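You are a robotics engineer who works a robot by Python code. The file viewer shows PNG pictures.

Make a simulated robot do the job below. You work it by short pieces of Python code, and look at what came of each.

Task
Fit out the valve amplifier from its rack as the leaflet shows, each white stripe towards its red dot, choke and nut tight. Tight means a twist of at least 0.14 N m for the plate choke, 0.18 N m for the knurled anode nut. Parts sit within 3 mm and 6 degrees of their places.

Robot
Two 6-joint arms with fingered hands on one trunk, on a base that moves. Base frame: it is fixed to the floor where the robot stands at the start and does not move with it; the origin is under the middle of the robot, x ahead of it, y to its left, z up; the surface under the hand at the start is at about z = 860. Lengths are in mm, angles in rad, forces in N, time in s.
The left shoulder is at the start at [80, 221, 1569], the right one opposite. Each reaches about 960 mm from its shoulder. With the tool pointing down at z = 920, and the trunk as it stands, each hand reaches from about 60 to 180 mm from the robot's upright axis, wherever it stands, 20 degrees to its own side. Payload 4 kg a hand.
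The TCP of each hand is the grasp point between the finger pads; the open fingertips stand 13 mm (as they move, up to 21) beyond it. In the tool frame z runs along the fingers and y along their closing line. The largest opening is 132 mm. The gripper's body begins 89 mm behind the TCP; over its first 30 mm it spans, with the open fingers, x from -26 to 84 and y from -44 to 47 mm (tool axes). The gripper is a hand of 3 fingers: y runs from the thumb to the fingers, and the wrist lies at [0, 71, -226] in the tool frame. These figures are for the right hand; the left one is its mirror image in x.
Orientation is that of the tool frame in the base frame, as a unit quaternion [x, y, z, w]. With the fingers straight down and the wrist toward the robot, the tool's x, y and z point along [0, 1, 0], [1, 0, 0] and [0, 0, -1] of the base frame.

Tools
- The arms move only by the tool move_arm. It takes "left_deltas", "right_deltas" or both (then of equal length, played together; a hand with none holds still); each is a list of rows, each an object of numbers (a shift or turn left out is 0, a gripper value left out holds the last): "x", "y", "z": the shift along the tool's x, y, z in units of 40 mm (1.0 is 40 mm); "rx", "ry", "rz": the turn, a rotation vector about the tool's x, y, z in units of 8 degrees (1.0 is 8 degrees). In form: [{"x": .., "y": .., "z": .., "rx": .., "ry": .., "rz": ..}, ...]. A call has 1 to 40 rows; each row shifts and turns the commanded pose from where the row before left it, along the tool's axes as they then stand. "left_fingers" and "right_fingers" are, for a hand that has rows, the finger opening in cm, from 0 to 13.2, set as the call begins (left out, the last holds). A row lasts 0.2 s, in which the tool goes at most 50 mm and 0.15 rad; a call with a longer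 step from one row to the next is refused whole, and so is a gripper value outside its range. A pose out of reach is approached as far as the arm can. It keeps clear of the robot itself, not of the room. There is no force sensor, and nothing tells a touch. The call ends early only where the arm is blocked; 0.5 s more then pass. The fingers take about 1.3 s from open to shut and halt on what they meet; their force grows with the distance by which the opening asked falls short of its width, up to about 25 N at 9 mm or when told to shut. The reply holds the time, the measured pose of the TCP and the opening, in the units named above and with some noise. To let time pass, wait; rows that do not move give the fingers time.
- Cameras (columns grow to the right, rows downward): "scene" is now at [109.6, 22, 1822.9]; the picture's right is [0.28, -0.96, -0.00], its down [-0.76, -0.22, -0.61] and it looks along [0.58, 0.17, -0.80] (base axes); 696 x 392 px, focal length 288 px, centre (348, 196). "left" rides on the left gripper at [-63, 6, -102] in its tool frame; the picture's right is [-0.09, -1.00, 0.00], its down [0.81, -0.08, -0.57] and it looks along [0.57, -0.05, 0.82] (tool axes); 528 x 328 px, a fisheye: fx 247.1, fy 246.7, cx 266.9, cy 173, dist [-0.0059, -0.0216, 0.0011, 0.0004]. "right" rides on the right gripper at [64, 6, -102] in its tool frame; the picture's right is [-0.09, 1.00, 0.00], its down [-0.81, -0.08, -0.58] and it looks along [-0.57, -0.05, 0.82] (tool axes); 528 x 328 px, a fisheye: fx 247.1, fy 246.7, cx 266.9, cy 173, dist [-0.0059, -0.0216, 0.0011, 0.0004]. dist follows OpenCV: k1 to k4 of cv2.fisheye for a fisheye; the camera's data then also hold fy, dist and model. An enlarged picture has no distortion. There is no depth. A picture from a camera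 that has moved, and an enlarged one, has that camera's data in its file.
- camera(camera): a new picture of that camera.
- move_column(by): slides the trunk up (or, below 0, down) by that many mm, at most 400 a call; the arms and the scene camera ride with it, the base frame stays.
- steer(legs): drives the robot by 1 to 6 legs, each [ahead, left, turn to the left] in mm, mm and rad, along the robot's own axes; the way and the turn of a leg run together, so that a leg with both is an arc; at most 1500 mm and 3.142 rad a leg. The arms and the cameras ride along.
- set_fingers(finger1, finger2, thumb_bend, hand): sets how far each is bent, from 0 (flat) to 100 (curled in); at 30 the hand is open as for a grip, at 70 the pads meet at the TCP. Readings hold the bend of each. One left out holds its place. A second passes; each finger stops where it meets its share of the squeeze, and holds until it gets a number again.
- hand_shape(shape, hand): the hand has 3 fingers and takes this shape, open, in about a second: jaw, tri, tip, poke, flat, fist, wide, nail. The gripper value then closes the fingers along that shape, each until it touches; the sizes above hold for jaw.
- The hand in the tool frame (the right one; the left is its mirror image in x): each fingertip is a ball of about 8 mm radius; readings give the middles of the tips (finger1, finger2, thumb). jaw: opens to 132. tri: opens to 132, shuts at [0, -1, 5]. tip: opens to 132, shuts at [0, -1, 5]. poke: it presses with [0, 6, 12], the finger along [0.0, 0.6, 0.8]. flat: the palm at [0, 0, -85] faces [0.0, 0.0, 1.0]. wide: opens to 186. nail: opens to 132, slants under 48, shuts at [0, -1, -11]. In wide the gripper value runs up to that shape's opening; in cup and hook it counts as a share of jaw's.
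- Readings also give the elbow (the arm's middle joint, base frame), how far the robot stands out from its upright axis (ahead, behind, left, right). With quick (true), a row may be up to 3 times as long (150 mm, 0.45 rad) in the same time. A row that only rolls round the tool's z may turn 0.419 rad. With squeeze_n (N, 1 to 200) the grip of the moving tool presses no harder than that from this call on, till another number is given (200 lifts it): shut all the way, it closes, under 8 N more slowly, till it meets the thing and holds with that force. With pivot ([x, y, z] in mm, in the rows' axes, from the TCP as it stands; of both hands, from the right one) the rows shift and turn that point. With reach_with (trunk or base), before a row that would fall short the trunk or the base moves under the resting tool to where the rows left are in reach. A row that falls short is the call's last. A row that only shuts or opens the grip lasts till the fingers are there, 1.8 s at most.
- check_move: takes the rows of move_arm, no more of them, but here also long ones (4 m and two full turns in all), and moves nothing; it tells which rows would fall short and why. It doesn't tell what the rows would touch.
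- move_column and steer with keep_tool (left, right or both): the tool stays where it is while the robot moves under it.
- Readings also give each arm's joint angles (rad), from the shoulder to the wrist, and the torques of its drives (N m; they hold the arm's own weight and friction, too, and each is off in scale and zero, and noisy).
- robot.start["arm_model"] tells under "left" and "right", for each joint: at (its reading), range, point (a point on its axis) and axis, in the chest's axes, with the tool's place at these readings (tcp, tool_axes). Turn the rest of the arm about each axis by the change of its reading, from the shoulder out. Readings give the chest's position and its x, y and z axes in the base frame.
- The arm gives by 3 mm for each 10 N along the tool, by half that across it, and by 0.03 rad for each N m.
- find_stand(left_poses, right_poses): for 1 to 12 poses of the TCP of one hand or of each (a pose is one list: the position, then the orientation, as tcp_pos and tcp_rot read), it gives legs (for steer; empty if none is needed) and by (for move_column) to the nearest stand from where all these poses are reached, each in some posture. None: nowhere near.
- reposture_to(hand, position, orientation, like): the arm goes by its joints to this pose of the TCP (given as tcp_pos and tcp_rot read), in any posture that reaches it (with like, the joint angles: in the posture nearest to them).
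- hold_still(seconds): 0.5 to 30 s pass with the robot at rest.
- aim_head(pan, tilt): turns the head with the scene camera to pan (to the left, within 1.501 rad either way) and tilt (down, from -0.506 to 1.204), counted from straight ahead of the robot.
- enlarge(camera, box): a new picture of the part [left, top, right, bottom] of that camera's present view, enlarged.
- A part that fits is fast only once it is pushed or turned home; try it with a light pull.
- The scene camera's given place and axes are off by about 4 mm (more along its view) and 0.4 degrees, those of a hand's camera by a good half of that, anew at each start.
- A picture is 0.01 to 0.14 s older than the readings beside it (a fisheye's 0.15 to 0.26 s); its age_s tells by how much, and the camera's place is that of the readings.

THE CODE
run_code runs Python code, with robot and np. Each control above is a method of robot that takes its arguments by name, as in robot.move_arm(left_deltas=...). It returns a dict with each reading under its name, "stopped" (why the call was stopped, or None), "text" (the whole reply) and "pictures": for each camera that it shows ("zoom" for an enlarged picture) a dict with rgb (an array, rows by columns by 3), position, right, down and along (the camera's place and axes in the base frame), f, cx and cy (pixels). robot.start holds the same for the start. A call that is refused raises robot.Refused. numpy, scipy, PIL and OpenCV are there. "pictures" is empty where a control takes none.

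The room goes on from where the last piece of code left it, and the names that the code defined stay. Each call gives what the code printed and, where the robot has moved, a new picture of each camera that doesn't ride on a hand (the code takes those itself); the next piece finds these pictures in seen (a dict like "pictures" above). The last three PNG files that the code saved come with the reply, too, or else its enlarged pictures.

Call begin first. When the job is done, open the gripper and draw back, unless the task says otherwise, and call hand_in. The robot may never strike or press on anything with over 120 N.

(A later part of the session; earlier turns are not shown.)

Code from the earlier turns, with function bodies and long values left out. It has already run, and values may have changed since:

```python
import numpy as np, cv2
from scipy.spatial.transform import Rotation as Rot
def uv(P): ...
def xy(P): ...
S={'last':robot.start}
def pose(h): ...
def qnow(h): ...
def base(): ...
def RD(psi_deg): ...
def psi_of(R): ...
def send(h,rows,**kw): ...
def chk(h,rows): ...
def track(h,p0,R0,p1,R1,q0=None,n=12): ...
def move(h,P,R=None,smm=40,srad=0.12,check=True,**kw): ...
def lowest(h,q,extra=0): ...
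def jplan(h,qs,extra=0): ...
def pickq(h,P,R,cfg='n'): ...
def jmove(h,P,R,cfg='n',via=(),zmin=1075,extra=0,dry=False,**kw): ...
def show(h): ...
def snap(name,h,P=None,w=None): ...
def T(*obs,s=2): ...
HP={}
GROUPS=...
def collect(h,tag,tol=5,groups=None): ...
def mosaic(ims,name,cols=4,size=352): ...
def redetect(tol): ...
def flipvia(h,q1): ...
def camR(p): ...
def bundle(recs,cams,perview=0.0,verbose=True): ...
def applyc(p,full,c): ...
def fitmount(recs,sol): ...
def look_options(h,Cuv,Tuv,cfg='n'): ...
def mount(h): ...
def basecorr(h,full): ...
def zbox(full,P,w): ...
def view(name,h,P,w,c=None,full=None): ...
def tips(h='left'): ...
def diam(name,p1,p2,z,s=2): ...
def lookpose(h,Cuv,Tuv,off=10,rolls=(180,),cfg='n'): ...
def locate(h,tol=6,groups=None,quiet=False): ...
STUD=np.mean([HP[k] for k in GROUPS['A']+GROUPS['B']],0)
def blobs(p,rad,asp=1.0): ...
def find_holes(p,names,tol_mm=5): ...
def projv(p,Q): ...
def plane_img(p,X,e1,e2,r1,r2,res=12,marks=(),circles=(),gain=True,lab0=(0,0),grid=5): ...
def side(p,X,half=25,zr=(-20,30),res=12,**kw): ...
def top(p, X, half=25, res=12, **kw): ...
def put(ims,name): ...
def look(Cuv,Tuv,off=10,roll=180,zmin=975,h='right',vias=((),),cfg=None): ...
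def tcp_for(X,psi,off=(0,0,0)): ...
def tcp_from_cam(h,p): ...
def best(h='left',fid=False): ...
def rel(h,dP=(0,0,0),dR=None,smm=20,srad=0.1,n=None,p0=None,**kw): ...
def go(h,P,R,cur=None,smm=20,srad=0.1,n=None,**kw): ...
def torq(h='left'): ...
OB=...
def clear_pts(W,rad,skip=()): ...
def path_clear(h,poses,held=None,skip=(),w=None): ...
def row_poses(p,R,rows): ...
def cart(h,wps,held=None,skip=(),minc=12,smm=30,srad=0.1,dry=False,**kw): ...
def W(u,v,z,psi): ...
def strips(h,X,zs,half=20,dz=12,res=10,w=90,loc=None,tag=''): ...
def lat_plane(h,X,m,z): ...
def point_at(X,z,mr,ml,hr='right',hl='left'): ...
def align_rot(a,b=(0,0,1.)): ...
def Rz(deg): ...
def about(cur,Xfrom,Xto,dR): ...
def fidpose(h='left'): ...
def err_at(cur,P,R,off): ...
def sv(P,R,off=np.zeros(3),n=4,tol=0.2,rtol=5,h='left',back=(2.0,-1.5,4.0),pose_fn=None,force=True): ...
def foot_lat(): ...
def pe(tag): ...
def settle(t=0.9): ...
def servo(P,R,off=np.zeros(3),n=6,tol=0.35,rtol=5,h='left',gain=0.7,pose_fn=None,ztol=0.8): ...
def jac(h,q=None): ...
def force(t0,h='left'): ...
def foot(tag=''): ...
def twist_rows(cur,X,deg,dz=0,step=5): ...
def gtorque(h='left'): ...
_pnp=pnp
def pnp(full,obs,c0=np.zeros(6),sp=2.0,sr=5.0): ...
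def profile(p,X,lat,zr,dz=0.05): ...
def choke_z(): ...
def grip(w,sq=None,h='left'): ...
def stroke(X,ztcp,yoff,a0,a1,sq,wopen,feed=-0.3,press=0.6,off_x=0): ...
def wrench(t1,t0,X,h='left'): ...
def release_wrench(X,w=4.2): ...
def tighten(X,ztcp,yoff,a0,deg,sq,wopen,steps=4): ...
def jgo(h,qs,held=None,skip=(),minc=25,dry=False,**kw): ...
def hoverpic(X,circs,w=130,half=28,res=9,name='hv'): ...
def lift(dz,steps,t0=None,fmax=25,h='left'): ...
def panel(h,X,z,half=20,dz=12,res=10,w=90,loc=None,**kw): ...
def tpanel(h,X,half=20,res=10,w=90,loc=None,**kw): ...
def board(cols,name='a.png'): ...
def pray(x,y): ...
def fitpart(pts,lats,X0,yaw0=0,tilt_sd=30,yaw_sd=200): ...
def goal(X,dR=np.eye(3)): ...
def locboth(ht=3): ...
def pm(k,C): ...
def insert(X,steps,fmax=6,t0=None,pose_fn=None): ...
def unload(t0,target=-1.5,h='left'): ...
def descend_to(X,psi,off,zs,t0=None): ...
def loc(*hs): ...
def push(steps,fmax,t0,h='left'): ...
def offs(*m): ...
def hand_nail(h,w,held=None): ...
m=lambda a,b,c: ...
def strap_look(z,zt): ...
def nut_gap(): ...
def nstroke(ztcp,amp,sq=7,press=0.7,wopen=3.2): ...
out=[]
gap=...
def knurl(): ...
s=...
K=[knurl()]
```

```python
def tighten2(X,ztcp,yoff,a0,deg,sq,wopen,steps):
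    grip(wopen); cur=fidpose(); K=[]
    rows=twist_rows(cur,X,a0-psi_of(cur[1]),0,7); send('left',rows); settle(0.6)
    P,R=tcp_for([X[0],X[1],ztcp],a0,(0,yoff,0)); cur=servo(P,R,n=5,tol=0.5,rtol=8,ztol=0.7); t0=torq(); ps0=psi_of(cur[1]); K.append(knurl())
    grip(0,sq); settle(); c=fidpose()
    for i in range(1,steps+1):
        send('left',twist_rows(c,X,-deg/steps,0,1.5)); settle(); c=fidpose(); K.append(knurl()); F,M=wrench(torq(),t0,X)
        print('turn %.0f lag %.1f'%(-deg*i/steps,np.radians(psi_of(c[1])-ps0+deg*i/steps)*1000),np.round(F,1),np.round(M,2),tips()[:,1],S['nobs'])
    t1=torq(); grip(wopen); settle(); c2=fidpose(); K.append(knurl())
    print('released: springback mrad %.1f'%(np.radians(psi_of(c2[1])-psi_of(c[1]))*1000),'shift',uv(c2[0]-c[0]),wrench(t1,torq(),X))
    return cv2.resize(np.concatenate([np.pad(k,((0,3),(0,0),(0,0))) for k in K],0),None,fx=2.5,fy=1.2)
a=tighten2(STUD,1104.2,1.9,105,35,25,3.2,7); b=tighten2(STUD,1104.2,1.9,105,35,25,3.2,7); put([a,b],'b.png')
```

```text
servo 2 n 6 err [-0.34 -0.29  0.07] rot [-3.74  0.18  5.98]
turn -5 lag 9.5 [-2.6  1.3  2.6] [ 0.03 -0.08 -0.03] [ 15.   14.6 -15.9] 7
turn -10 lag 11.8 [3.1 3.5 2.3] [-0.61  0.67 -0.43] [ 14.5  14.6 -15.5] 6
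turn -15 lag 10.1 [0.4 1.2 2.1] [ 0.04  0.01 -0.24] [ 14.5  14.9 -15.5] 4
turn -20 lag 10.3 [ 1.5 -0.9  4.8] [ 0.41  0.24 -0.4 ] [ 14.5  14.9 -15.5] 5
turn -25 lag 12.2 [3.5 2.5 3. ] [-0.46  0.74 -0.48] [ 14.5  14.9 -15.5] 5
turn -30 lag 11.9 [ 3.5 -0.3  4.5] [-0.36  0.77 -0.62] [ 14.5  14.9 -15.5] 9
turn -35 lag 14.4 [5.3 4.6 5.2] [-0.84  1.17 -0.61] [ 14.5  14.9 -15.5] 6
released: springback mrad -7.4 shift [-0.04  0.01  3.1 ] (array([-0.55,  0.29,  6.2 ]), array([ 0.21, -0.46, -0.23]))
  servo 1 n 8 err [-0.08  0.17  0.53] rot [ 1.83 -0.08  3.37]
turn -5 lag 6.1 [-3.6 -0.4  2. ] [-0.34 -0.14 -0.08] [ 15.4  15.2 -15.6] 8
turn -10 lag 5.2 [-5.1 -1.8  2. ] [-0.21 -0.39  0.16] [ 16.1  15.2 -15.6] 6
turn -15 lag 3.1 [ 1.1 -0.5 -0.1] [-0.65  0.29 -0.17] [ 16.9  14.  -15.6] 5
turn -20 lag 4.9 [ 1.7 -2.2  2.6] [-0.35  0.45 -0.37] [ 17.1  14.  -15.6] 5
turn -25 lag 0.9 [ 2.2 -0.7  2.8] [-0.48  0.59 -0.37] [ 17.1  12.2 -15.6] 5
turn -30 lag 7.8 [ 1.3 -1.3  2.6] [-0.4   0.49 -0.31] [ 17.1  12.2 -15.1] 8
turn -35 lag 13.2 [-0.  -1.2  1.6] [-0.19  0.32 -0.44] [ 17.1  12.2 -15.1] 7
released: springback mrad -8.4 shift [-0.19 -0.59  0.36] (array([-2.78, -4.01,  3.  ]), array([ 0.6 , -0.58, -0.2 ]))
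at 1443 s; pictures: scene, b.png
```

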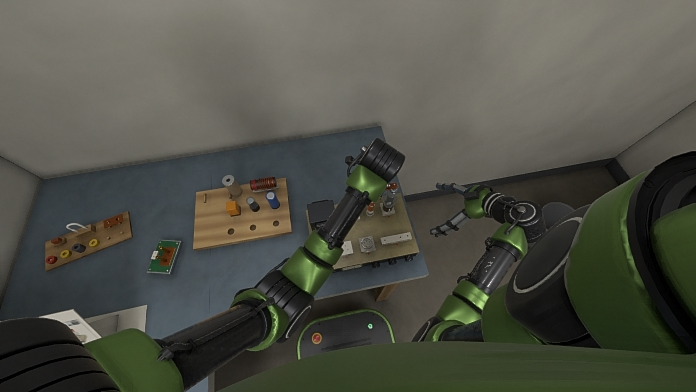

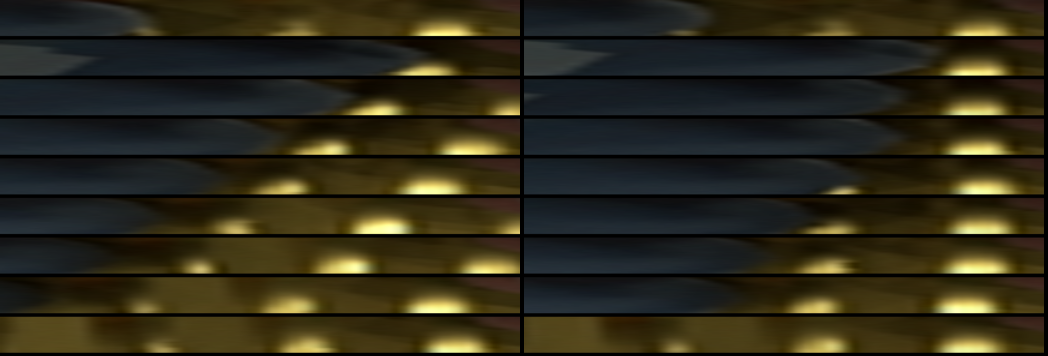

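```python
a=tighten2(STUD,1103.6,1.9,103,30,25,3.2,5)
grip(4.0); rel('left',(0,0,55),smm=8); settle(0.6); loc('right')
put([a,panel('right',STUD,1090,50,18,8,w=130)['im']],'b.png'); OB['nutc']=('c',493.4,76.5,14,1104)
```

```text
servo 1 n 7 err [ 0.02 -0.23 -0.02] rot [-0.27  5.82  3.56]
turn -6 lag 4.9 [2.4 2.1 1.9] [-0.52  0.59 -0.48] [ 16.5  16.3 -15.5] 6
turn -12 lag 3.2 [5.7 0.  0.3] [-0.36  0.91 -0.44] [ 16.5  15.  -15.9] 5
turn -18 lag 1.4 [8.4 2.1 1.5] [-0.7   1.46 -0.83] [ 16.5  13.5 -15.9] 5
turn -24 lag 3.4 [7.1 2.2 2.2] [-0.67  1.24 -0.72] [ 16.5  13.5 -15.9] 6
turn -30 lag 7.8 [9.5 2.6 0.4] [-1.16  1.58 -1.1 ] [ 16.9  12.6 -15.9] 8
released: springback mrad -7.5 shift [ 0.98 -0.72  0.29] (array([ 6.94, -0.5 ,  1.14]), array([-0.47,  0.79, -0.7 ]))
at 1465 s; pictures: scene, b.png
```

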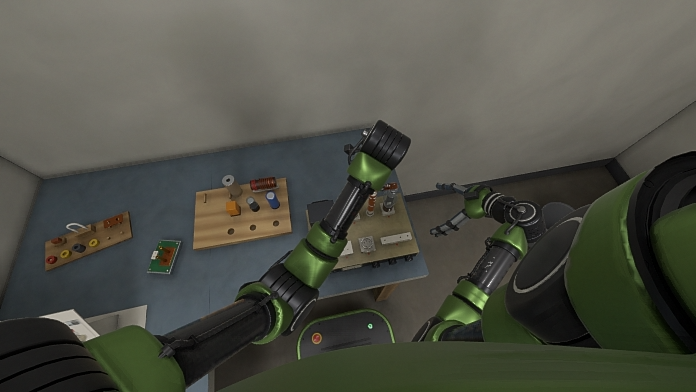

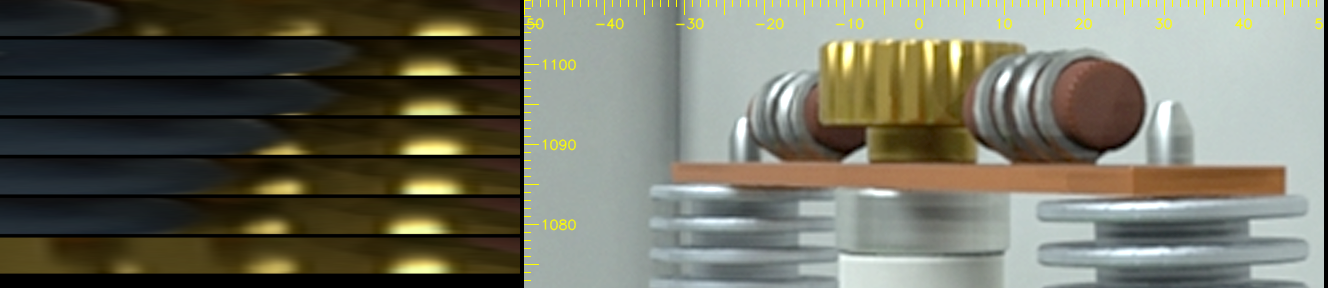

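```python
SR=np.mean([HP['R1'],(HP['R2']+HP['R3'])/2],0); SC=np.mean([HP['C1'],HP['C2']],0); print(uv(SR),uv(SC),[uv(HP[k]) for k in('R1','R2','R3','C1','C2')])
SR=xy([uv(SR)[0],uv(SC)[1],931.5])
RL=xy([954.6,-34.5,933.5]); P,R=tcp_for([RL[0],RL[1],1080],180); q=pickq('left',P,R); print(q)
cart('left',[W(560,76,1170,85),W(760,40,1150,125),W(900,-10,1100,165),(P,R)],minc=20)
for C_ in ((420,380,1040),(400,360,1040),(380,340,1040),(360,370,1040)):
    for a in lookpose('right',C_,(630,186,940),10,(165,180,195)):
        if a[4]>0.1:
            rows,lo,vm=jplan('right',[a[3]]); print(C_,a[0],a[3],round(lo),len(rows),np.round(path_clear('right',row_poses(*pose('right'),rows))[0]),robot.check_move(right_deltas=rows[:40])['text'][:60].replace('\n',' '))
print(qnow('right'))
```

```text
[600.46 186.17 931.5 ] [666.5  186.71 931.5 ] [array([600.46, 179.65, 931.5 ]), array([607.47, 192.69, 931.5 ]), array([593.44, 192.7 , 931.5 ]), array([666.48, 180.71, 931.5 ]), array([666.52, 192.71, 931.5 ])]
[ 0.02  0.36  0.    1.49 -0.72 -1.77 -1.76]
rows 20 clear (41.460203823362946, 'nutc', 0) margin 0.24 q [ 0.02  0.36  0.    1.49 -0.72 -1.77 -1.76]
(420, 380, 1040) 165 [ 0.61 -1.    0.    2.05  1.77 -0.59  1.89] 917 56 43.0 right hand would fall short: row 14, 15, 16, 17, 18, 19, 20,
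(420, 380, 1040) 165 [ 0.61 -1.    0.    2.05 -1.38  0.59 -1.26] 979 8 22.0 right hand would fall short: row 3, 4, 5, 6, 7, 8 (row 3: th
(420, 380, 1040) 180 [ 0.15 -0.98  0.    2.12 -2.21  0.15 -0.03] 998 9 7.0 right hand would fall short: row 3, 4, 5, 6, 7, 8, 9 (row 3:
(420, 380, 1040) 195 [ 0.48 -0.92  0.    2.17 -2.38  0.57  0.15] 990 8 40.0 right hand would fall short: row 3, 4, 5, 6, 7, 8 (row 3: th
(400, 360, 1040) 165 [ 1.4  -0.92  0.    2.05  1.3  -1.37  1.95] 906 57 15.0 every row is in reach right fingertips at the last pose, as 
(400, 360, 1040) 165 [ 1.4  -0.92  0.    2.05 -1.84  1.37 -1.19] 977 8 73.0 every row is in reach right fingertips at the last pose, as 
(400, 360, 1040) 165 [-1.75 -1.01  0.    2.05 -1.25 -1.46 -0.26] 980 25 -1.0 every row is in reach right fingertips at the last pose, as 
(400, 360, 1040) 165 [-1.75 -1.01  0.    2.05  1.89  1.46  2.88] 980 61 2.0 every row is in reach right fingertips at the last pose, as 
(400, 360, 1040) 180 [ 0.83 -0.9   0.    2.12  1.19 -0.84  2.5 ] 932 57 37.0 right hand would fall short: row 16, 17, 18, 19, 20, 21, 22,
(400, 360, 1040) 180 [ 0.83 -0.9   0.    2.12 -1.95  0.84 -0.64] 999 6 48.0 right hand would fall short: row 2, 3, 4, 5, 6 (row 2: the a
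(400, 360, 1040) 195 [ 0.68 -0.84  0.    2.15 -2.28  0.82 -0.09] 991 6 48.0 right hand would fall short: row 2, 3, 4, 5, 6 (row 2: the a
(380, 340, 1040) 165 [ 1.16 -0.83  0.    2.04  1.33 -1.27  2.06] 911 57 19.0 right hand would fall short: row 24, 25, 26, 28, 29, 30, 34,
(380, 340, 1040) 165 [ 1.16 -0.83  0.    2.04 -1.81  1.27 -1.08] 979 7 68.0 right hand would fall short: row 4, 5, 6, 7 (row 4: the arm 
(380, 340, 1040) 180 [ 0.9  -0.81  0.    2.1   1.14 -1.02  2.51] 932 57 30.0 right hand would fall short: row 19, 20, 21, 22, 23, 24, 25,
(380, 340, 1040) 180 [ 0.9  -0.81  0.    2.1  -2.    1.02 -0.64] 1000 6 53.0 right hand would fall short: row 2, 3, 4, 5, 6 (row 2: the a
(380, 340, 1040) 195 [ 0.76 -0.75  0.    2.13 -2.27  0.99 -0.16] 992 6 51.0 right hand would fall short: row 3, 4, 5, 6 (row 3: the arm 
(360, 370, 1040) 165 [ 1.7  -0.79  0.    2.02  1.18 -1.73  1.96] 888 58 27.0 every row is in reach right fingertips at the last pose, as 
(360, 370, 1040) 165 [ 1.7  -0.79  0.    2.02 -1.96  1.73 -1.19] 982 9 73.0 every row is in reach right fingertips at the last pose, as 
(360, 370, 1040) 180 [ 1.38 -0.8   0.    2.09  1.11 -1.42  2.33] 922 58 27.0 every row is in reach right fingertips at the last pose, as 
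(360, 370, 1040) 180 [ 1.38 -0.8   0.    2.09 -2.03  1.42 -0.81] 1002 7 72.0 every row is in reach right fingertips at the last pose, as 
(360, 370, 1040) 195 [ 1.14 -0.75  0.    2.13  0.93 -1.26  2.75] 939 58 32.0 right hand would fall short: row 29, 30, 31, 32, 33, 34, 35,
(360, 370, 1040) 195 [ 1.14 -0.75  0.    2.13 -2.21  1.26 -0.39] 995 6 60.0 right hand would fall short: row 4, 5, 6 (row 4: the arm wou
[ 0.92 -0.26  0.    1.97 -2.2   1.31 -0.33]
at 1471 s; pictures: scene
```

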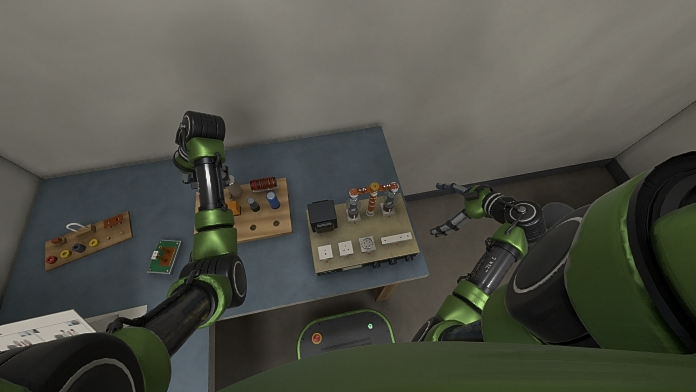

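```python
a=[a for a in lookpose('right',(355,370,1040),(630,186,940),10,(180,)) if a[3][5]>0][0]
jgo('right',[a[3]],minc=20); settle(0.5)
grip(4.1,25)
OB['small']=('c',884.4,-34.5,15,963)
cart('left',[tcp_for([RL[0],RL[1],990],180)],minc=8,smm=15); settle(); show('left')
i1=hoverpic(RL,[],260,90,5); put([i1],'a.png'); loc('right'); print(S['n_right'])
```

```text
jgo rows 7 clear (71.9450829647185, 'sockets', 4)
rows 7 clear (23.34958930256999, 'small', 6) margin 0.25 q [ 0.01  0.35  0.    1.23 -0.7  -1.57 -1.59]
left uv [955.69 -34.24 988.5 ] psi -180.04 z [-0.25 -0.06] w 41.1 q [ 0.01  0.34  0.    1.27 -0.69 -1.58 -1.6 ]
8
at 1477 s; pictures: scene, a.png
```

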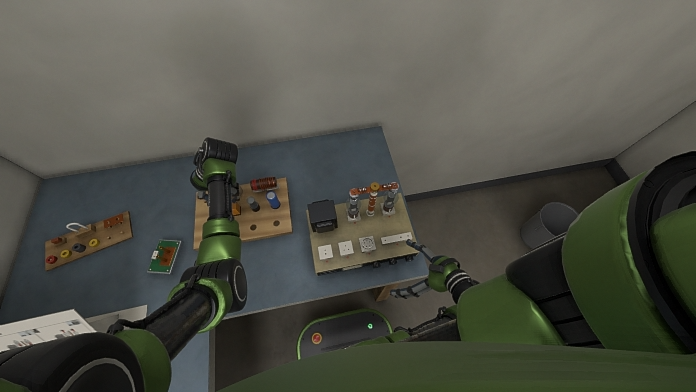

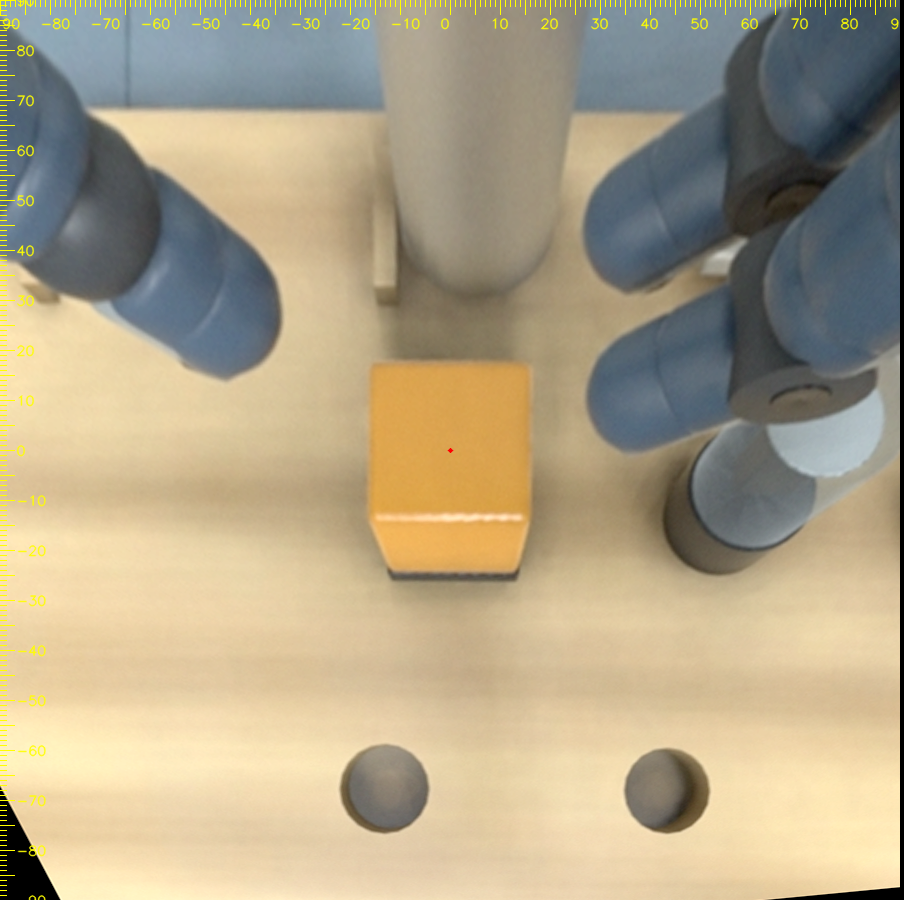

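```python
RL=xy([954.4,-35.8,934]); cur=descend_to(RL,179.7,(0,0,0),[962,953]); t0=torq()
i1=hoverpic(RL,[],300,75,4)
P,R=tcp_for([RL[0],RL[1],930],179.7,(0,0,0)); print(uv(P-S['cur'][0])); put([i1],'a.png')
```

```text
at [953.88 -35.32 962.74] part in tool [ 0.48 -0.52 -0.  ] [ 0.11 15.78  0.6   6.53 -0.39  0.08 -0.09]
at [953.96 -36.06 952.29] part in tool [-0.26 -0.44  0.  ] [ 0.55 16.11  0.51  6.51 -0.48  0.01 -0.14]
[  0.44   0.26 -22.29]
at 1481 s; pictures: scene, a.png
```

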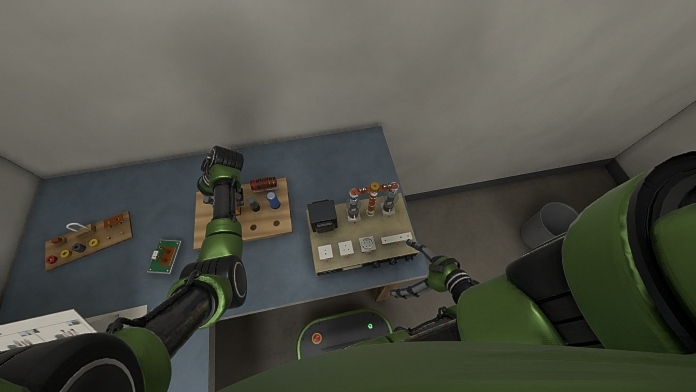

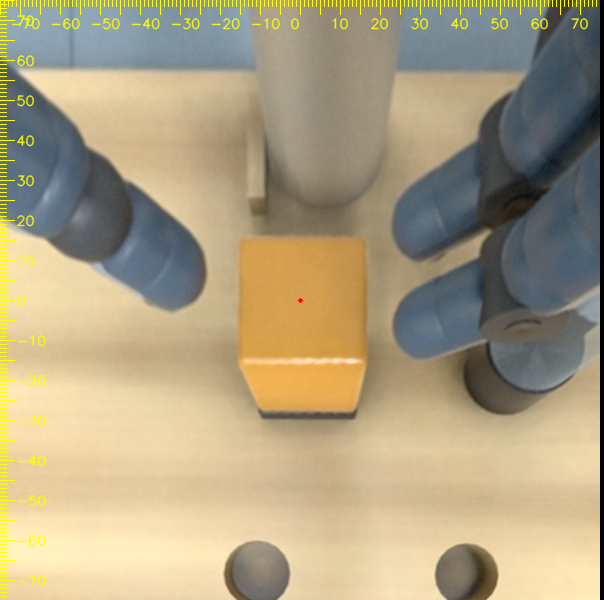

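```python
rel('left',xy([0.2,0.2,-11]),smm=3); settle(0.6); print(np.round(force(t0),1),uv(best()[0]))
rel('left',xy([0,0,-11]),smm=3); settle(0.6); print(np.round(force(t0),1),uv(best()[0]))
i1=hoverpic(RL,[],300,75,3.5)
grip(0,22); settle(); print(tips(),np.round(force(t0),1))
lift(0,[3,6,10,30],t0); del OB['relay']
cur=best(); i2=hoverpic(cur[0]+[0,0,4],[],300,75,3.5); put([i1,i2],'a.png')
```

```text
[-0.  -0.4 -1.5] [955.96 -35.77 941.08]
[-0.8  0.1 -1.1] [954.97 -35.12 930.71]
[[-12.1  22.1   4.9]
 [ 12.   21.4   5.1]
 [ -0.3 -23.4   2.8]] [-0.3 -0.9 -0.3]
lift 3 F [ 0.2 -0.9 -0.1] z 932.3 [ 22.1  21.4 -23.4]
lift 6 F [ 0.  -0.7 -0.1] z 938.3 [ 22.1  21.4 -23.4]
lift 10 F [-0.5 -0.2 -0.5] z 948.3 [ 22.1  21.4 -23.4]
lift 30 F [-0.3 -0.3  0.9] z 977.8 [ 22.1  21.4 -23.4]
at 1493 s; pictures: scene, a.png
```

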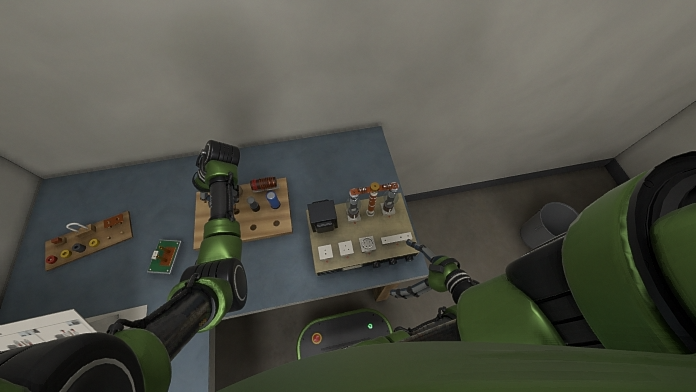

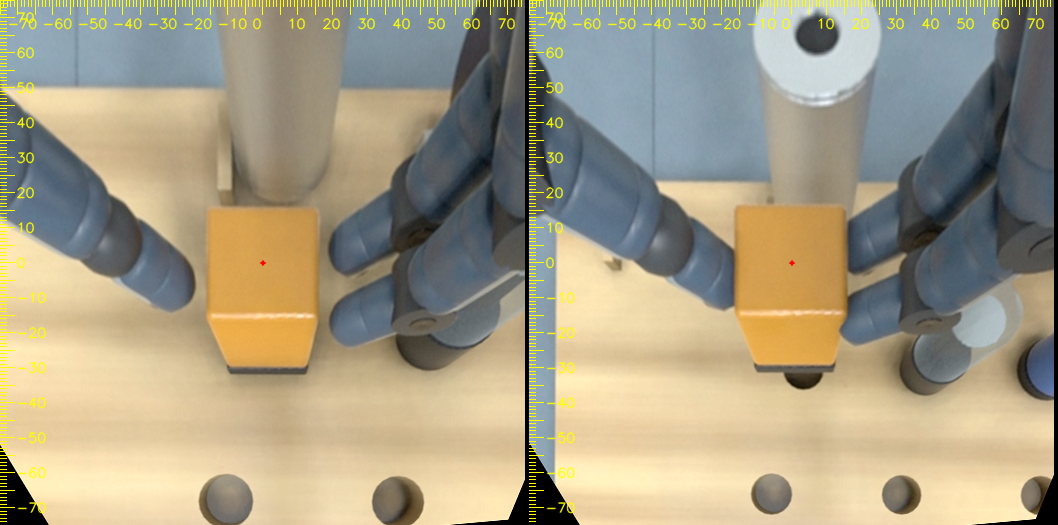

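```python
RELAY=[(0,0,z,22) for z in (10,35)]+[(0,0,55,12)]
cart('left',[W(954,-34,1110,180)],RELAY,minc=5,smm=20)
qR=pickq('left',*W(690,200,1100,10)); print(qR)
jgo('left',[[-0.05,0.15,0,2.0,-0.2,-1.75,-0.6],[-0.2,0.1,0,2.05,0.3,-1.75,1.0],qR],RELAY,minc=25)
cart('left',[W(610,190,1060,0),tcp_for([SR[0],SR[1],1008],0)],RELAY,minc=5,smm=15); settle(); show('left')
S['covered']={'A','B'}; loc('right','left','scene'); print(S['n_right'],S['n_left'],S['n_scene'])
board([[panel('right',SR,975,32,48,9,w=120)],[tpanel('left',SR+[0,0,80.5],34,9,w=200)],[panel('scene',SR,975,32,60,6,w=116)]])
```

```text
rows 7 clear (32.26269125642836, 'small', 0) margin 0.18 q [ 0.01  0.38  0.    1.55 -0.73 -1.83 -1.82]
[-0.42 -0.2   0.    2.22  0.57 -1.58  2.3 ]
jgo rows 36 clear (34.964087438221235, 'trafo', 33)
rows 11 clear (9.000000000000455, 'sockets', 10) margin 0.38 q [-0.62 -0.07  0.    1.83  0.57 -1.34  2.17]
left uv [ 599.34  186.4  1007.4 ] psi 0.28 z [0. 0.] w 28.9 q [-0.63 -0.08  0.    1.84  0.56 -1.34  2.2 ]
7 9 8
at 1506 s; pictures: scene, a.png
```

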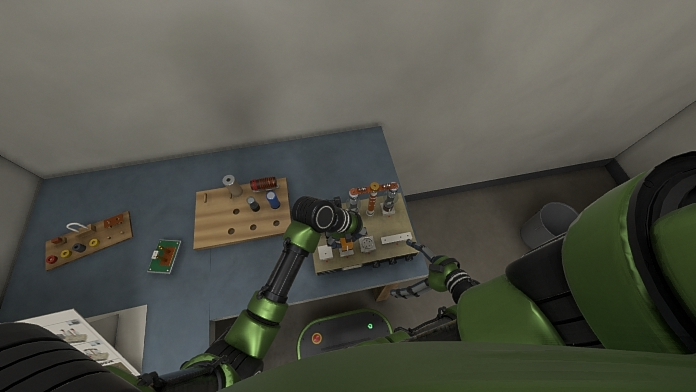

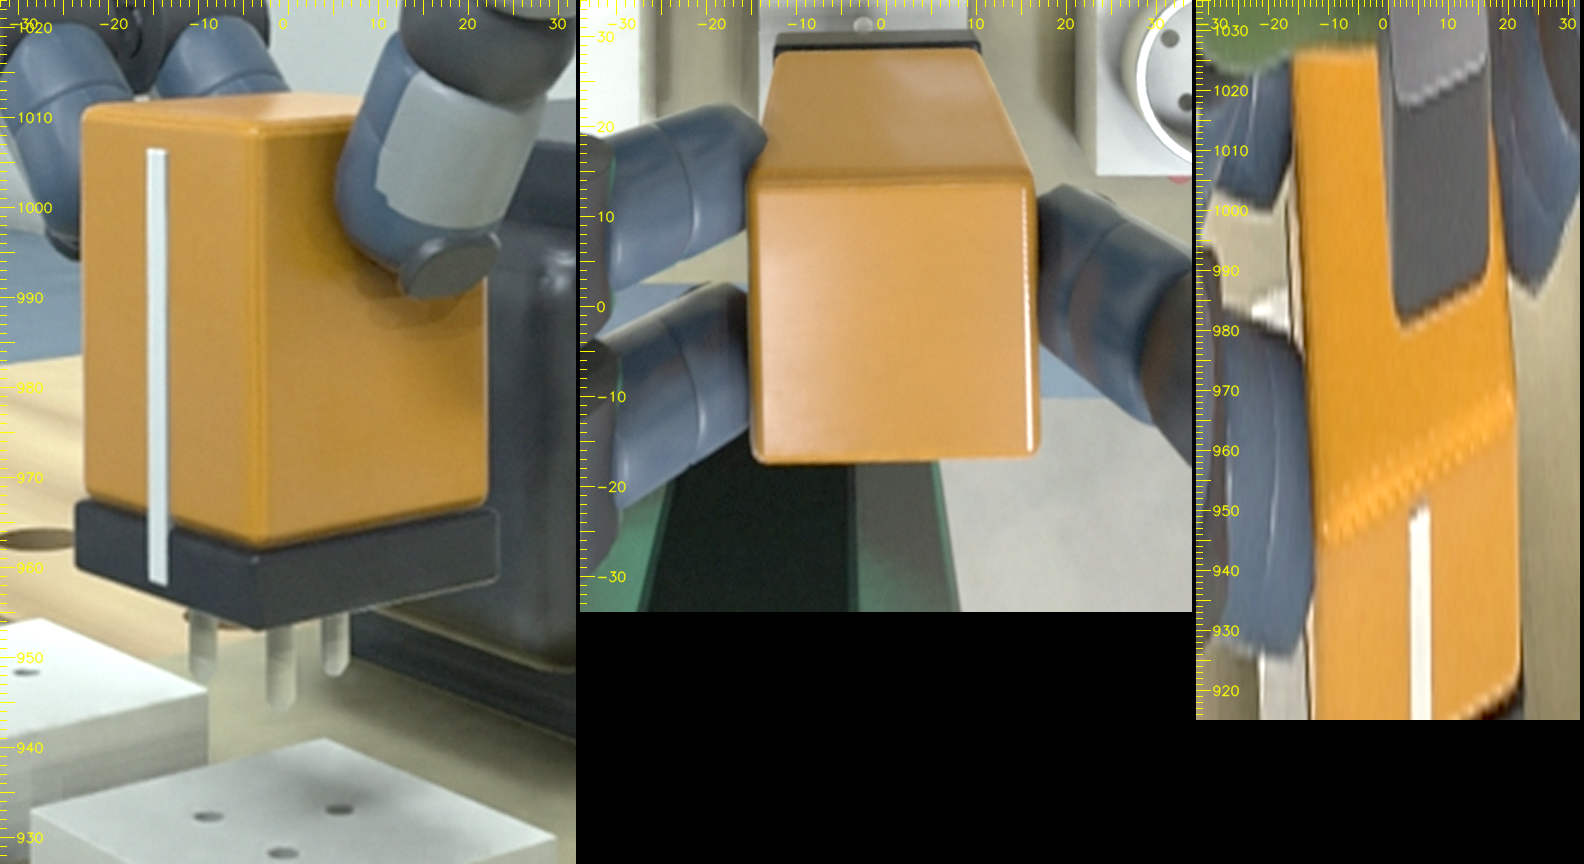

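```python
t,Q=fitpart([(pm('R2',SR),203,681),(pm('R3',SR),281,711),(pm('R1',SR),335.5,676),(m(0,0,63.5),894.5,320.5)],[(m(0,-17,12),877,31),(m(0,16.3,60),157,150),(m(0,16.5,13),159,583)],SR+[0,0,16])
P,R=goal(SR+[0,0,3]); OFF=S['inhand'][0]; cur=servo(P,R,OFF,tol=0.35,gain=0.6,n=8)
loc('right','left'); print(S['n_right'],S['n_left'])
board([[panel('right',SR,940,26,18,12,marks=[HP[k] for k in GROUPS['R']])],[tpanel('left',SR+[0,0,15],24,9,w=130)]])
```

```text
part at [598.68 188.47 947.52] rot mrad [-6.33 12.28 16.22] sd [0.25 0.14 0.14 2.91 4.26 6.49] res [ 0.7 -0.5 -0.7 -0.4 -0.9  1.1 -0.  -0.3 -0.3 -0.3  1.3]
in hand [ 1.19 -1.57 60.47]
  servo 8 n 7 err [-0.68  0.14  0.42] rot [-2.89  0.54  2.51]
5 7
at 1518 s; pictures: scene, a.png
```

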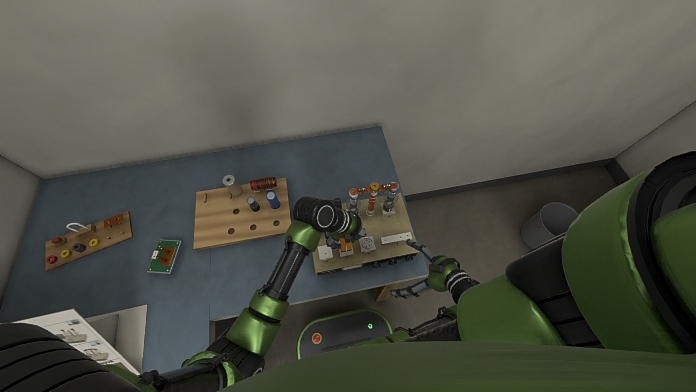

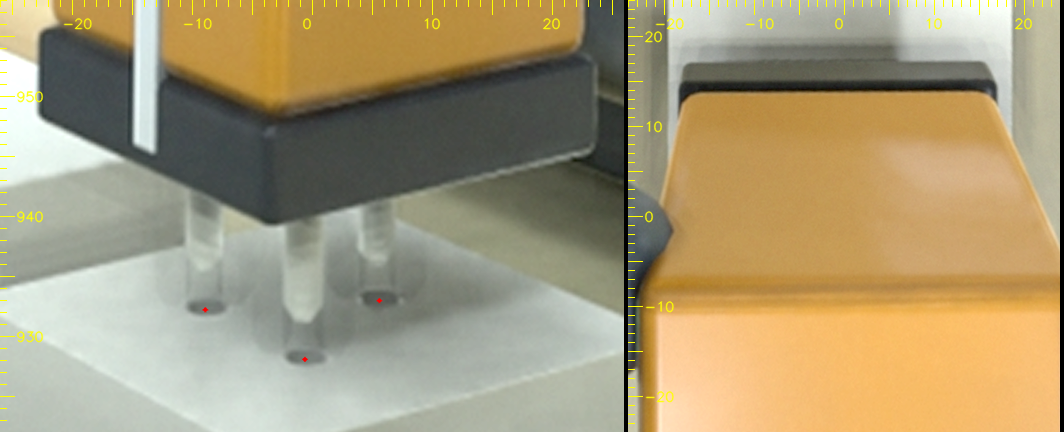

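```python
rel('left',xy([-0.4,0.1,-0.8]),n=1); settle(0.6)
e,F=insert(SR,[1.2,1.2,1.2,1.5,1.5],5)
loc('right'); board([[panel('right',SR,938,26,14,12)]])
```

```text
down 1.2 tip [ 0.08 -0.55  0.25] F [-0.9  0.1 -0.8] n 7
down 1.2 tip [ 0.53 -0.37 -0.81] F [-0.3 -0.2  0.1] n 7
down 1.2 tip [-0.11 -0.02 -1.76] F [ 0.5  0.6 -1.3] n 7
down 1.5 tip [-0.09 -0.53 -2.74] F [ 0.   0.1 -2.4] n 7
down 1.5 tip [-0.13 -0.27 -3.48] F [ 0.9 -0.3 -3.4] n 7
at 1526 s; pictures: scene, a.png
```

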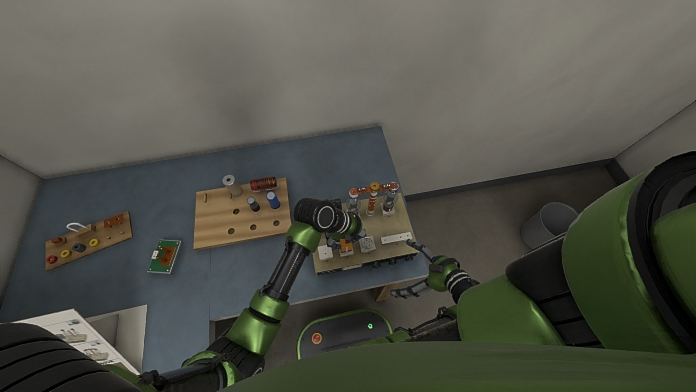

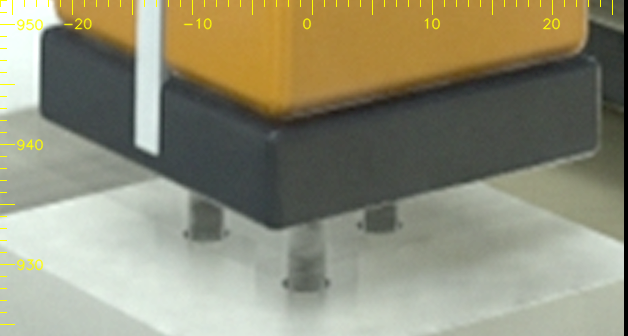

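```python
e,F=insert(SR,[2]*6+[1.5]*6,19,S['t0'])
loc('right'); board([[panel('right',SR,936,30,16,12,marks=[SR+m(a,b,0) for a in(-17,17) for b in (-17,17)])]]); print(tips())
```

```text
down 2 tip [-0.19 -0.2  -5.74] F [-0.   0.6 -4.2] n 7
down 2 tip [-0.46 -0.39 -6.95] F [-0.5 -0.  -7.4] n 7
down 2 tip [-0.56 -0.22 -7.29] F [-0.1  0.8 -7.5] n 7
down 2 tip [-1.03 -1.02 -8.5 ] F [ -0.8   0.1 -11.5] n 7
down 2 tip [ -0.77  -0.31 -11.04] F [ 0.6  1.4 -8.6] n 7
down 2 tip [ -0.3   -0.25 -12.67] F [  0.9   0.9 -10.9] n 7
down 1.5 tip [ -0.5   -0.23 -12.83] F [ -0.5   0.2 -11. ] n 7
down 1.5 tip [ -0.45  -0.16 -13.3 ] F [  0.5  -0.4 -15.2] n 7
down 1.5 tip [ -0.36  -0.08 -13.64] F [ -0.1  -0.8 -16.2] n 7
down 1.5 tip [ -0.52  -0.1  -13.88] F [  0.3  -0.8 -17.3] n 7
down 1.5 tip [ -0.81  -0.12 -14.28] F [ -0.   -1.  -21.9] n 7
[[-12.2  20.6   4.1]
 [ 11.3  20.9   5.8]
 [ -0.2 -23.4   2. ]]
at 1542 s; pictures: scene, a.png
```

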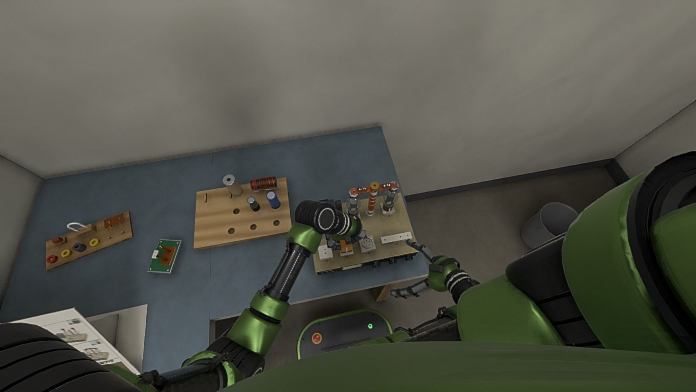

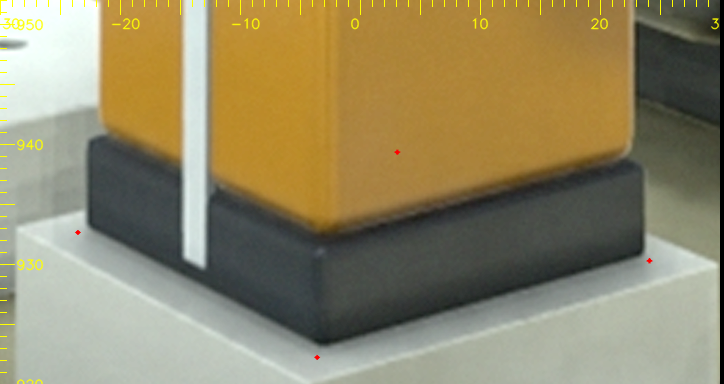

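```python
unload(S['t0']); grip(4.4); settle(0.6); rel('left',(0,0,50),smm=8)
OB['RELAY']=('b',583.5,617.5,169.7,203.7,984); S['covered']={'A','B','R'}
BL=xy([815.0,-34.5,955]); P,R=tcp_for([BL[0],BL[1],1090],160,(0,1.6,0)); q=pickq('left',P,R)
cart('left',[W(690,200,1100,10)],minc=15)
jgo('left',[[-0.2,0.1,0,2.05,0.3,-1.75,1.0],[-0.1,0.15,0,2.0,-0.2,-1.75,-0.6],q],minc=25)
grip(4.2); cart('left',[tcp_for([BL[0],BL[1],992],160,(0,1.6,0))],minc=8,smm=15); settle(); show('left')
i1=hoverpic(BL,[(955,12.5),(953,16.5),(882.5,17)],200,45,7); put([i1],'a.png')
```

```text
unloaded [ 1.   0.7 -2.1]
rows 4 clear (41.485167904649416, 'RELAY', 0) margin 0.34 q [-0.42 -0.2   0.    2.22  0.57 -1.58  2.3 ]
jgo rows 37 clear (81.25884921306165, 'trafo', 1)
rows 7 clear (18.83676460446972, 'blue', 6) margin 0.29 q [-0.26  0.33  0.    1.28 -0.7  -1.54 -1.67]
left uv [819.05 -32.48 993.2 ] psi 160.17 z [-0.04 -0.16] w 42.3 q [-0.26  0.31  0.    1.32 -0.69 -1.55 -1.67]
at 1563 s; pictures: scene, a.png
```

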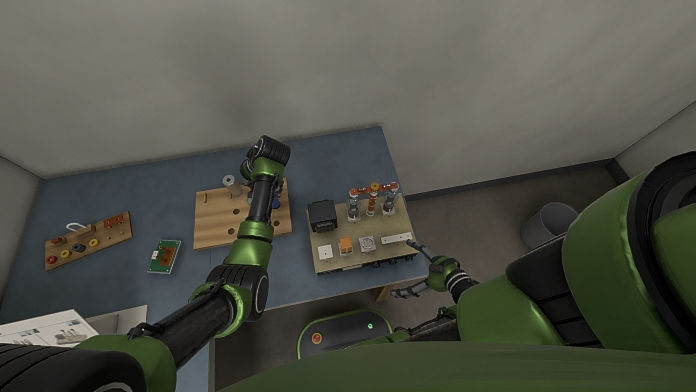

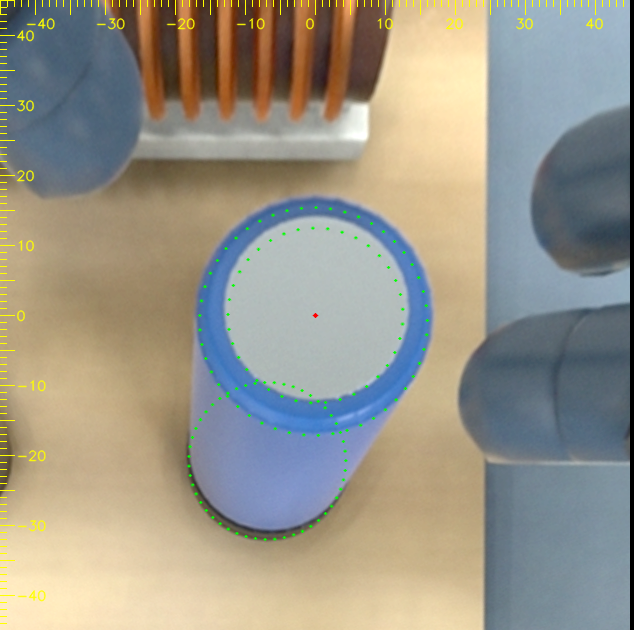

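```python
BL=xy([815.0,-34.9,956]); grip(4.4); cur=descend_to(BL,160,(0,1.5,0),[978,975]); t0=torq()
P,R=tcp_for([BL[0],BL[1],948],160,(0,1.5,0)); go('left',P,R,cur,smm=4); settle(); print(np.round(force(t0),1),uv(best()[0]),uv(P))
grip(0,22); settle(); print(tips(),np.round(force(t0),1))
assert lift(0,[3,8,12,30],t0); del OB['blue']
BLUE=[(0,1.5,z,18) for z in (10,30,52)]+[(0,1.5,72,10)]
cart('left',[W(816,-34,1120,160)],BLUE,minc=5,smm=20)
qR=pickq('left',*W(740,210,1110,15))
jgo('left',[[-0.1,0.15,0,2.05,-0.2,-1.75,-0.6],[-0.15,0.1,0,2.05,0.3,-1.75,1.0],qR],BLUE,minc=25)
cart('left',[W(680,195,1075,-10),tcp_for([SC[0],SC[1],1025],-20,(0,1.5,0))],BLUE,minc=3,smm=15); settle(); show('left')
loc('right','left','scene'); print(S['n_right'],S['n_left'],S['n_scene'])
board([[panel('right',SC,985,28,58,9,w=120)],[tpanel('left',SC+[0,0,101],34,9,w=200),panel('scene',SC,950,28,30,7,w=116)]])
```

```text
at [815.8  -35.88 977.58] part in tool [-0.63  1.09  0.01] [ 0.71 15.59  0.16  6.21 -0.36  0.11 -0.18]
at [816.18 -35.49 974.63] part in tool [-0.16  1.31 -0.01] [ 0.3  15.89  0.38  6.06 -0.39  0.12 -0.01]
[-0.5  0.7 -0.5] [816.41 -35.05 949.17] [816.41 -35.41 948.  ]
[[-12.1  20.4   4.9]
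 [ 12.1  21.    5.6]
 [ -0.2 -20.7   3.2]] [-0.7  0.5  0.8]
lift 3 F [ 0.3 -0.3  1.6] z 951.1 [ 20.4  21.  -20.7]
lift 8 F [-0.8  0.   0.8] z 957.8 [ 20.4  21.  -20.7]
lift 12 F [-0.6  0.7  1.8] z 971.0 [ 20.4  21.  -20.7]
lift 30 F [-0.6  0.3  1.8] z 1001.4 [ 20.4  21.  -20.7]
rows 6 clear (37.605481768992576, 'small', 0) margin 0.19 q [-0.26  0.37  0.    1.6  -0.72 -1.81 -1.9 ]
jgo rows 38 clear (64.41631513237182, 'trafo', 35)
rows 9 clear (10.999999999999773, 'sockets', 8) margin 0.28 q [-0.44 -0.09  0.    1.89  0.71 -1.69  1.79]
left uv [ 665.46  188.77 1023.8 ] psi -19.76 z [0.1  0.06] w 26.7 q [-0.45 -0.11  0.    1.91  0.7  -1.69  1.8 ]
locate: too few holes
1 7 6
at 1591 s; pictures: scene, a.png
```

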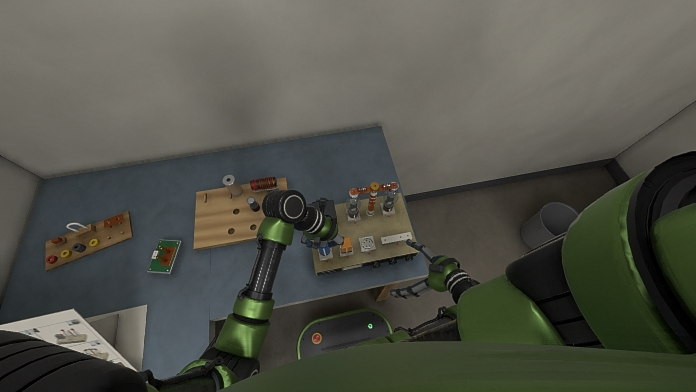

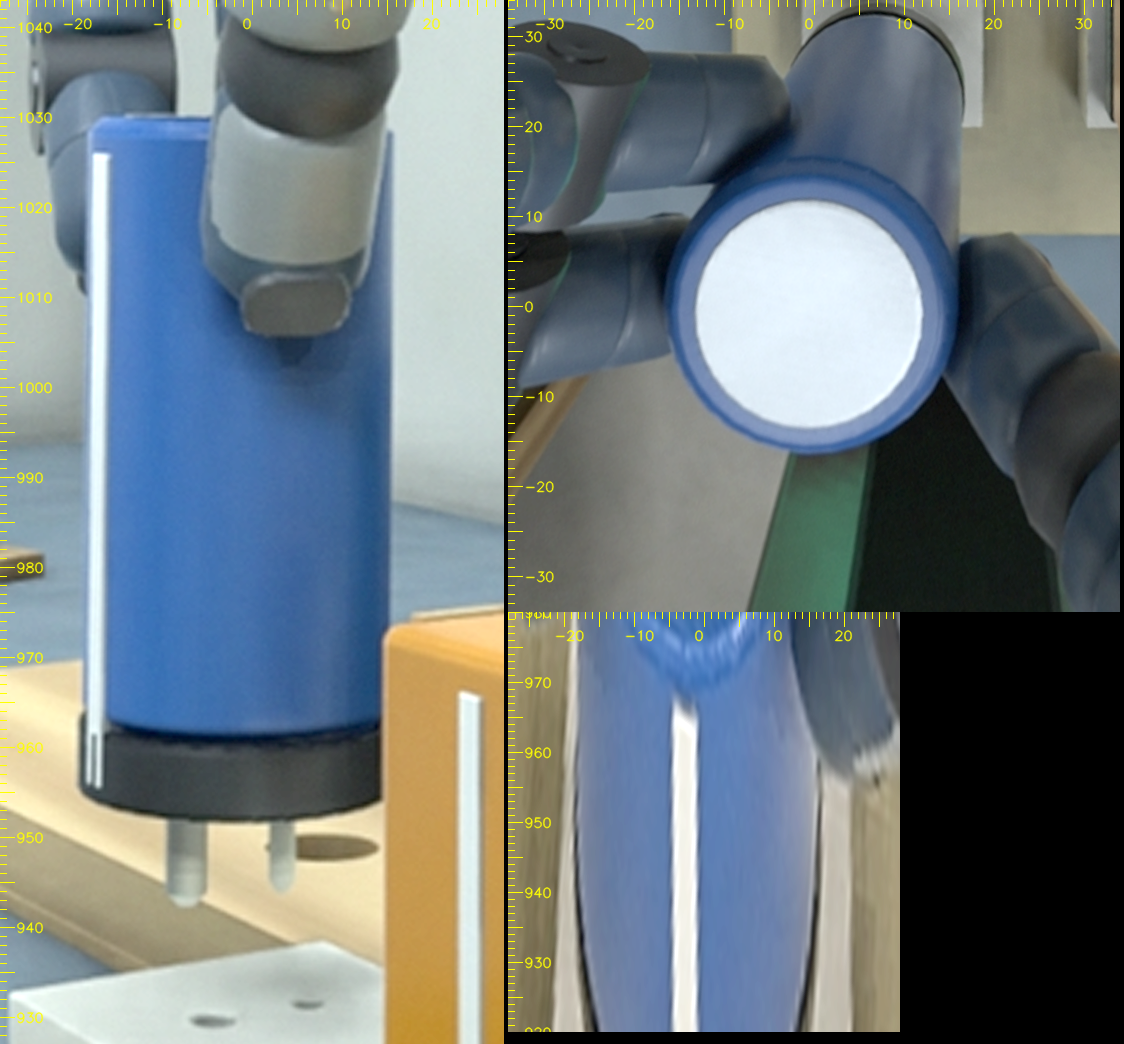

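```python
def fixcam(h,pts):
    full,c0,_=S['loc_'+h]; R=camR(full); d0=R@Rot.from_rotvec(c0[3:]/1000).as_matrix()@R.T; o0=full['position']+R@c0[:3]
    obs={k:d0.T@pray(px,py)[1] for k,px,py in pts}
    c,e=_pnp(full,obs,c0,0.8,2.0); d1=R@Rot.from_rotvec(c[3:]/1000).as_matrix()@R.T; o1=full['position']+R@c[:3]; G=d1@d0.T
    for _,_,p in S['reg']:
        if np.linalg.norm(p['o']-o0)<0.01: p['X']=o1+G@(p['X']-o0); p['e1']=G@p['e1']; p['e2']=G@p['e2']; p['o']=o1
    S['loc_'+h]=(full,c,obs); S['pos_'+h]=applyc(full,full,c); print('fixcam',c-c0,e)
fixcam('right',[('C2',213,1021),('C1',308,1004)])
t,Q=fitpart([(pm('C2',SC),186.5,905),(pm('C1',SC),282,891),(m(0,0,86),808,313)],[(m(0,0,45),237.5,550),(m(0,0,80),240,200),(m(0,17,82),685,715),(m(0,0,15),699.5,900)],SC+[0,0,12],yaw_sd=40)
P,R=goal(SC+[0,0,3]); OFF=S['inhand'][0]; cur=servo(P,R,OFF,tol=0.35,gain=0.6,n=8)
loc('left','scene'); print(S['n_left'],S['n_scene'])
board([[panel('right',SC,940,22,18,12,marks=[HP[k] for k in GROUPS['C']])],[tpanel('left',SC+[0,0,15],24,9,w=130,circles=[(SC+[0,0,15],17.3)])],[tpanel('scene',SC+[0,0,15],30,7,w=116,circles=[(SC+[0,0,15],17.3)])]])
```

```text
fixcam [ 0.48  0.49  0.45 -0.99  1.42  0.6 ] 0.08704036360472693
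part at [666.81 189.87 944.55] rot mrad [ 13.75   8.37 -13.15] sd [0.17 0.09 0.14 1.67 2.2  7.53] res [ 0.3  0.4 -0.3 -0.4 -0.1 -0.1  0.1 -0.1 -0.1 -0. ]
in hand [ 1.57  0.4  78.76]
  servo 6 n 6 err [-0.29  0.17  0.6 ] rot [ 2.93  1.4  -3.61]
6 6
at 1599 s; pictures: scene, a.png
```

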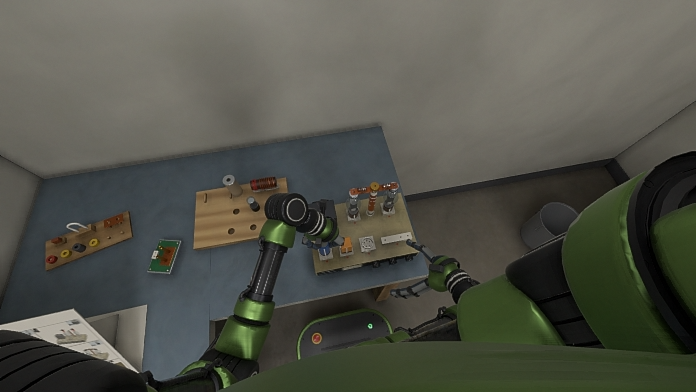

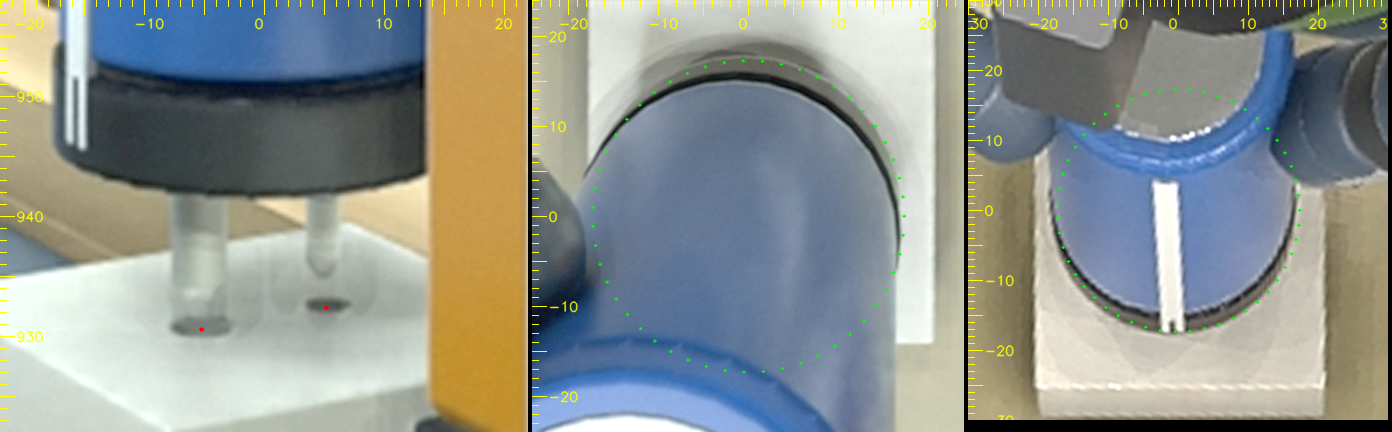

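```python
rel('left',xy([-0.55,0.05,-0.5]),n=1); settle(0.6)
e,F=insert(SC,[1.2,1.2,1.2,1.5,1.5],5)
board([[panel('right',SC,938,22,14,12)]])
```

```text
down 1.2 tip [-0.79  0.6   0.71] F [1.1 0.7 1.1] n 7
down 1.2 tip [-0.29  0.57  0.15] F [-0.2  0.3 -0.5] n 6
down 1.2 tip [-0.44 -0.39 -1.4 ] F [-1.1  0.  -2. ] n 6
down 1.5 tip [-0.89  0.05 -2.66] F [-0.8  0.8 -3.4] n 7
down 1.5 tip [-0.81 -0.5  -3.28] F [ 0.2  0.4 -2.6] n 7
at 1607 s; pictures: scene, a.png
```

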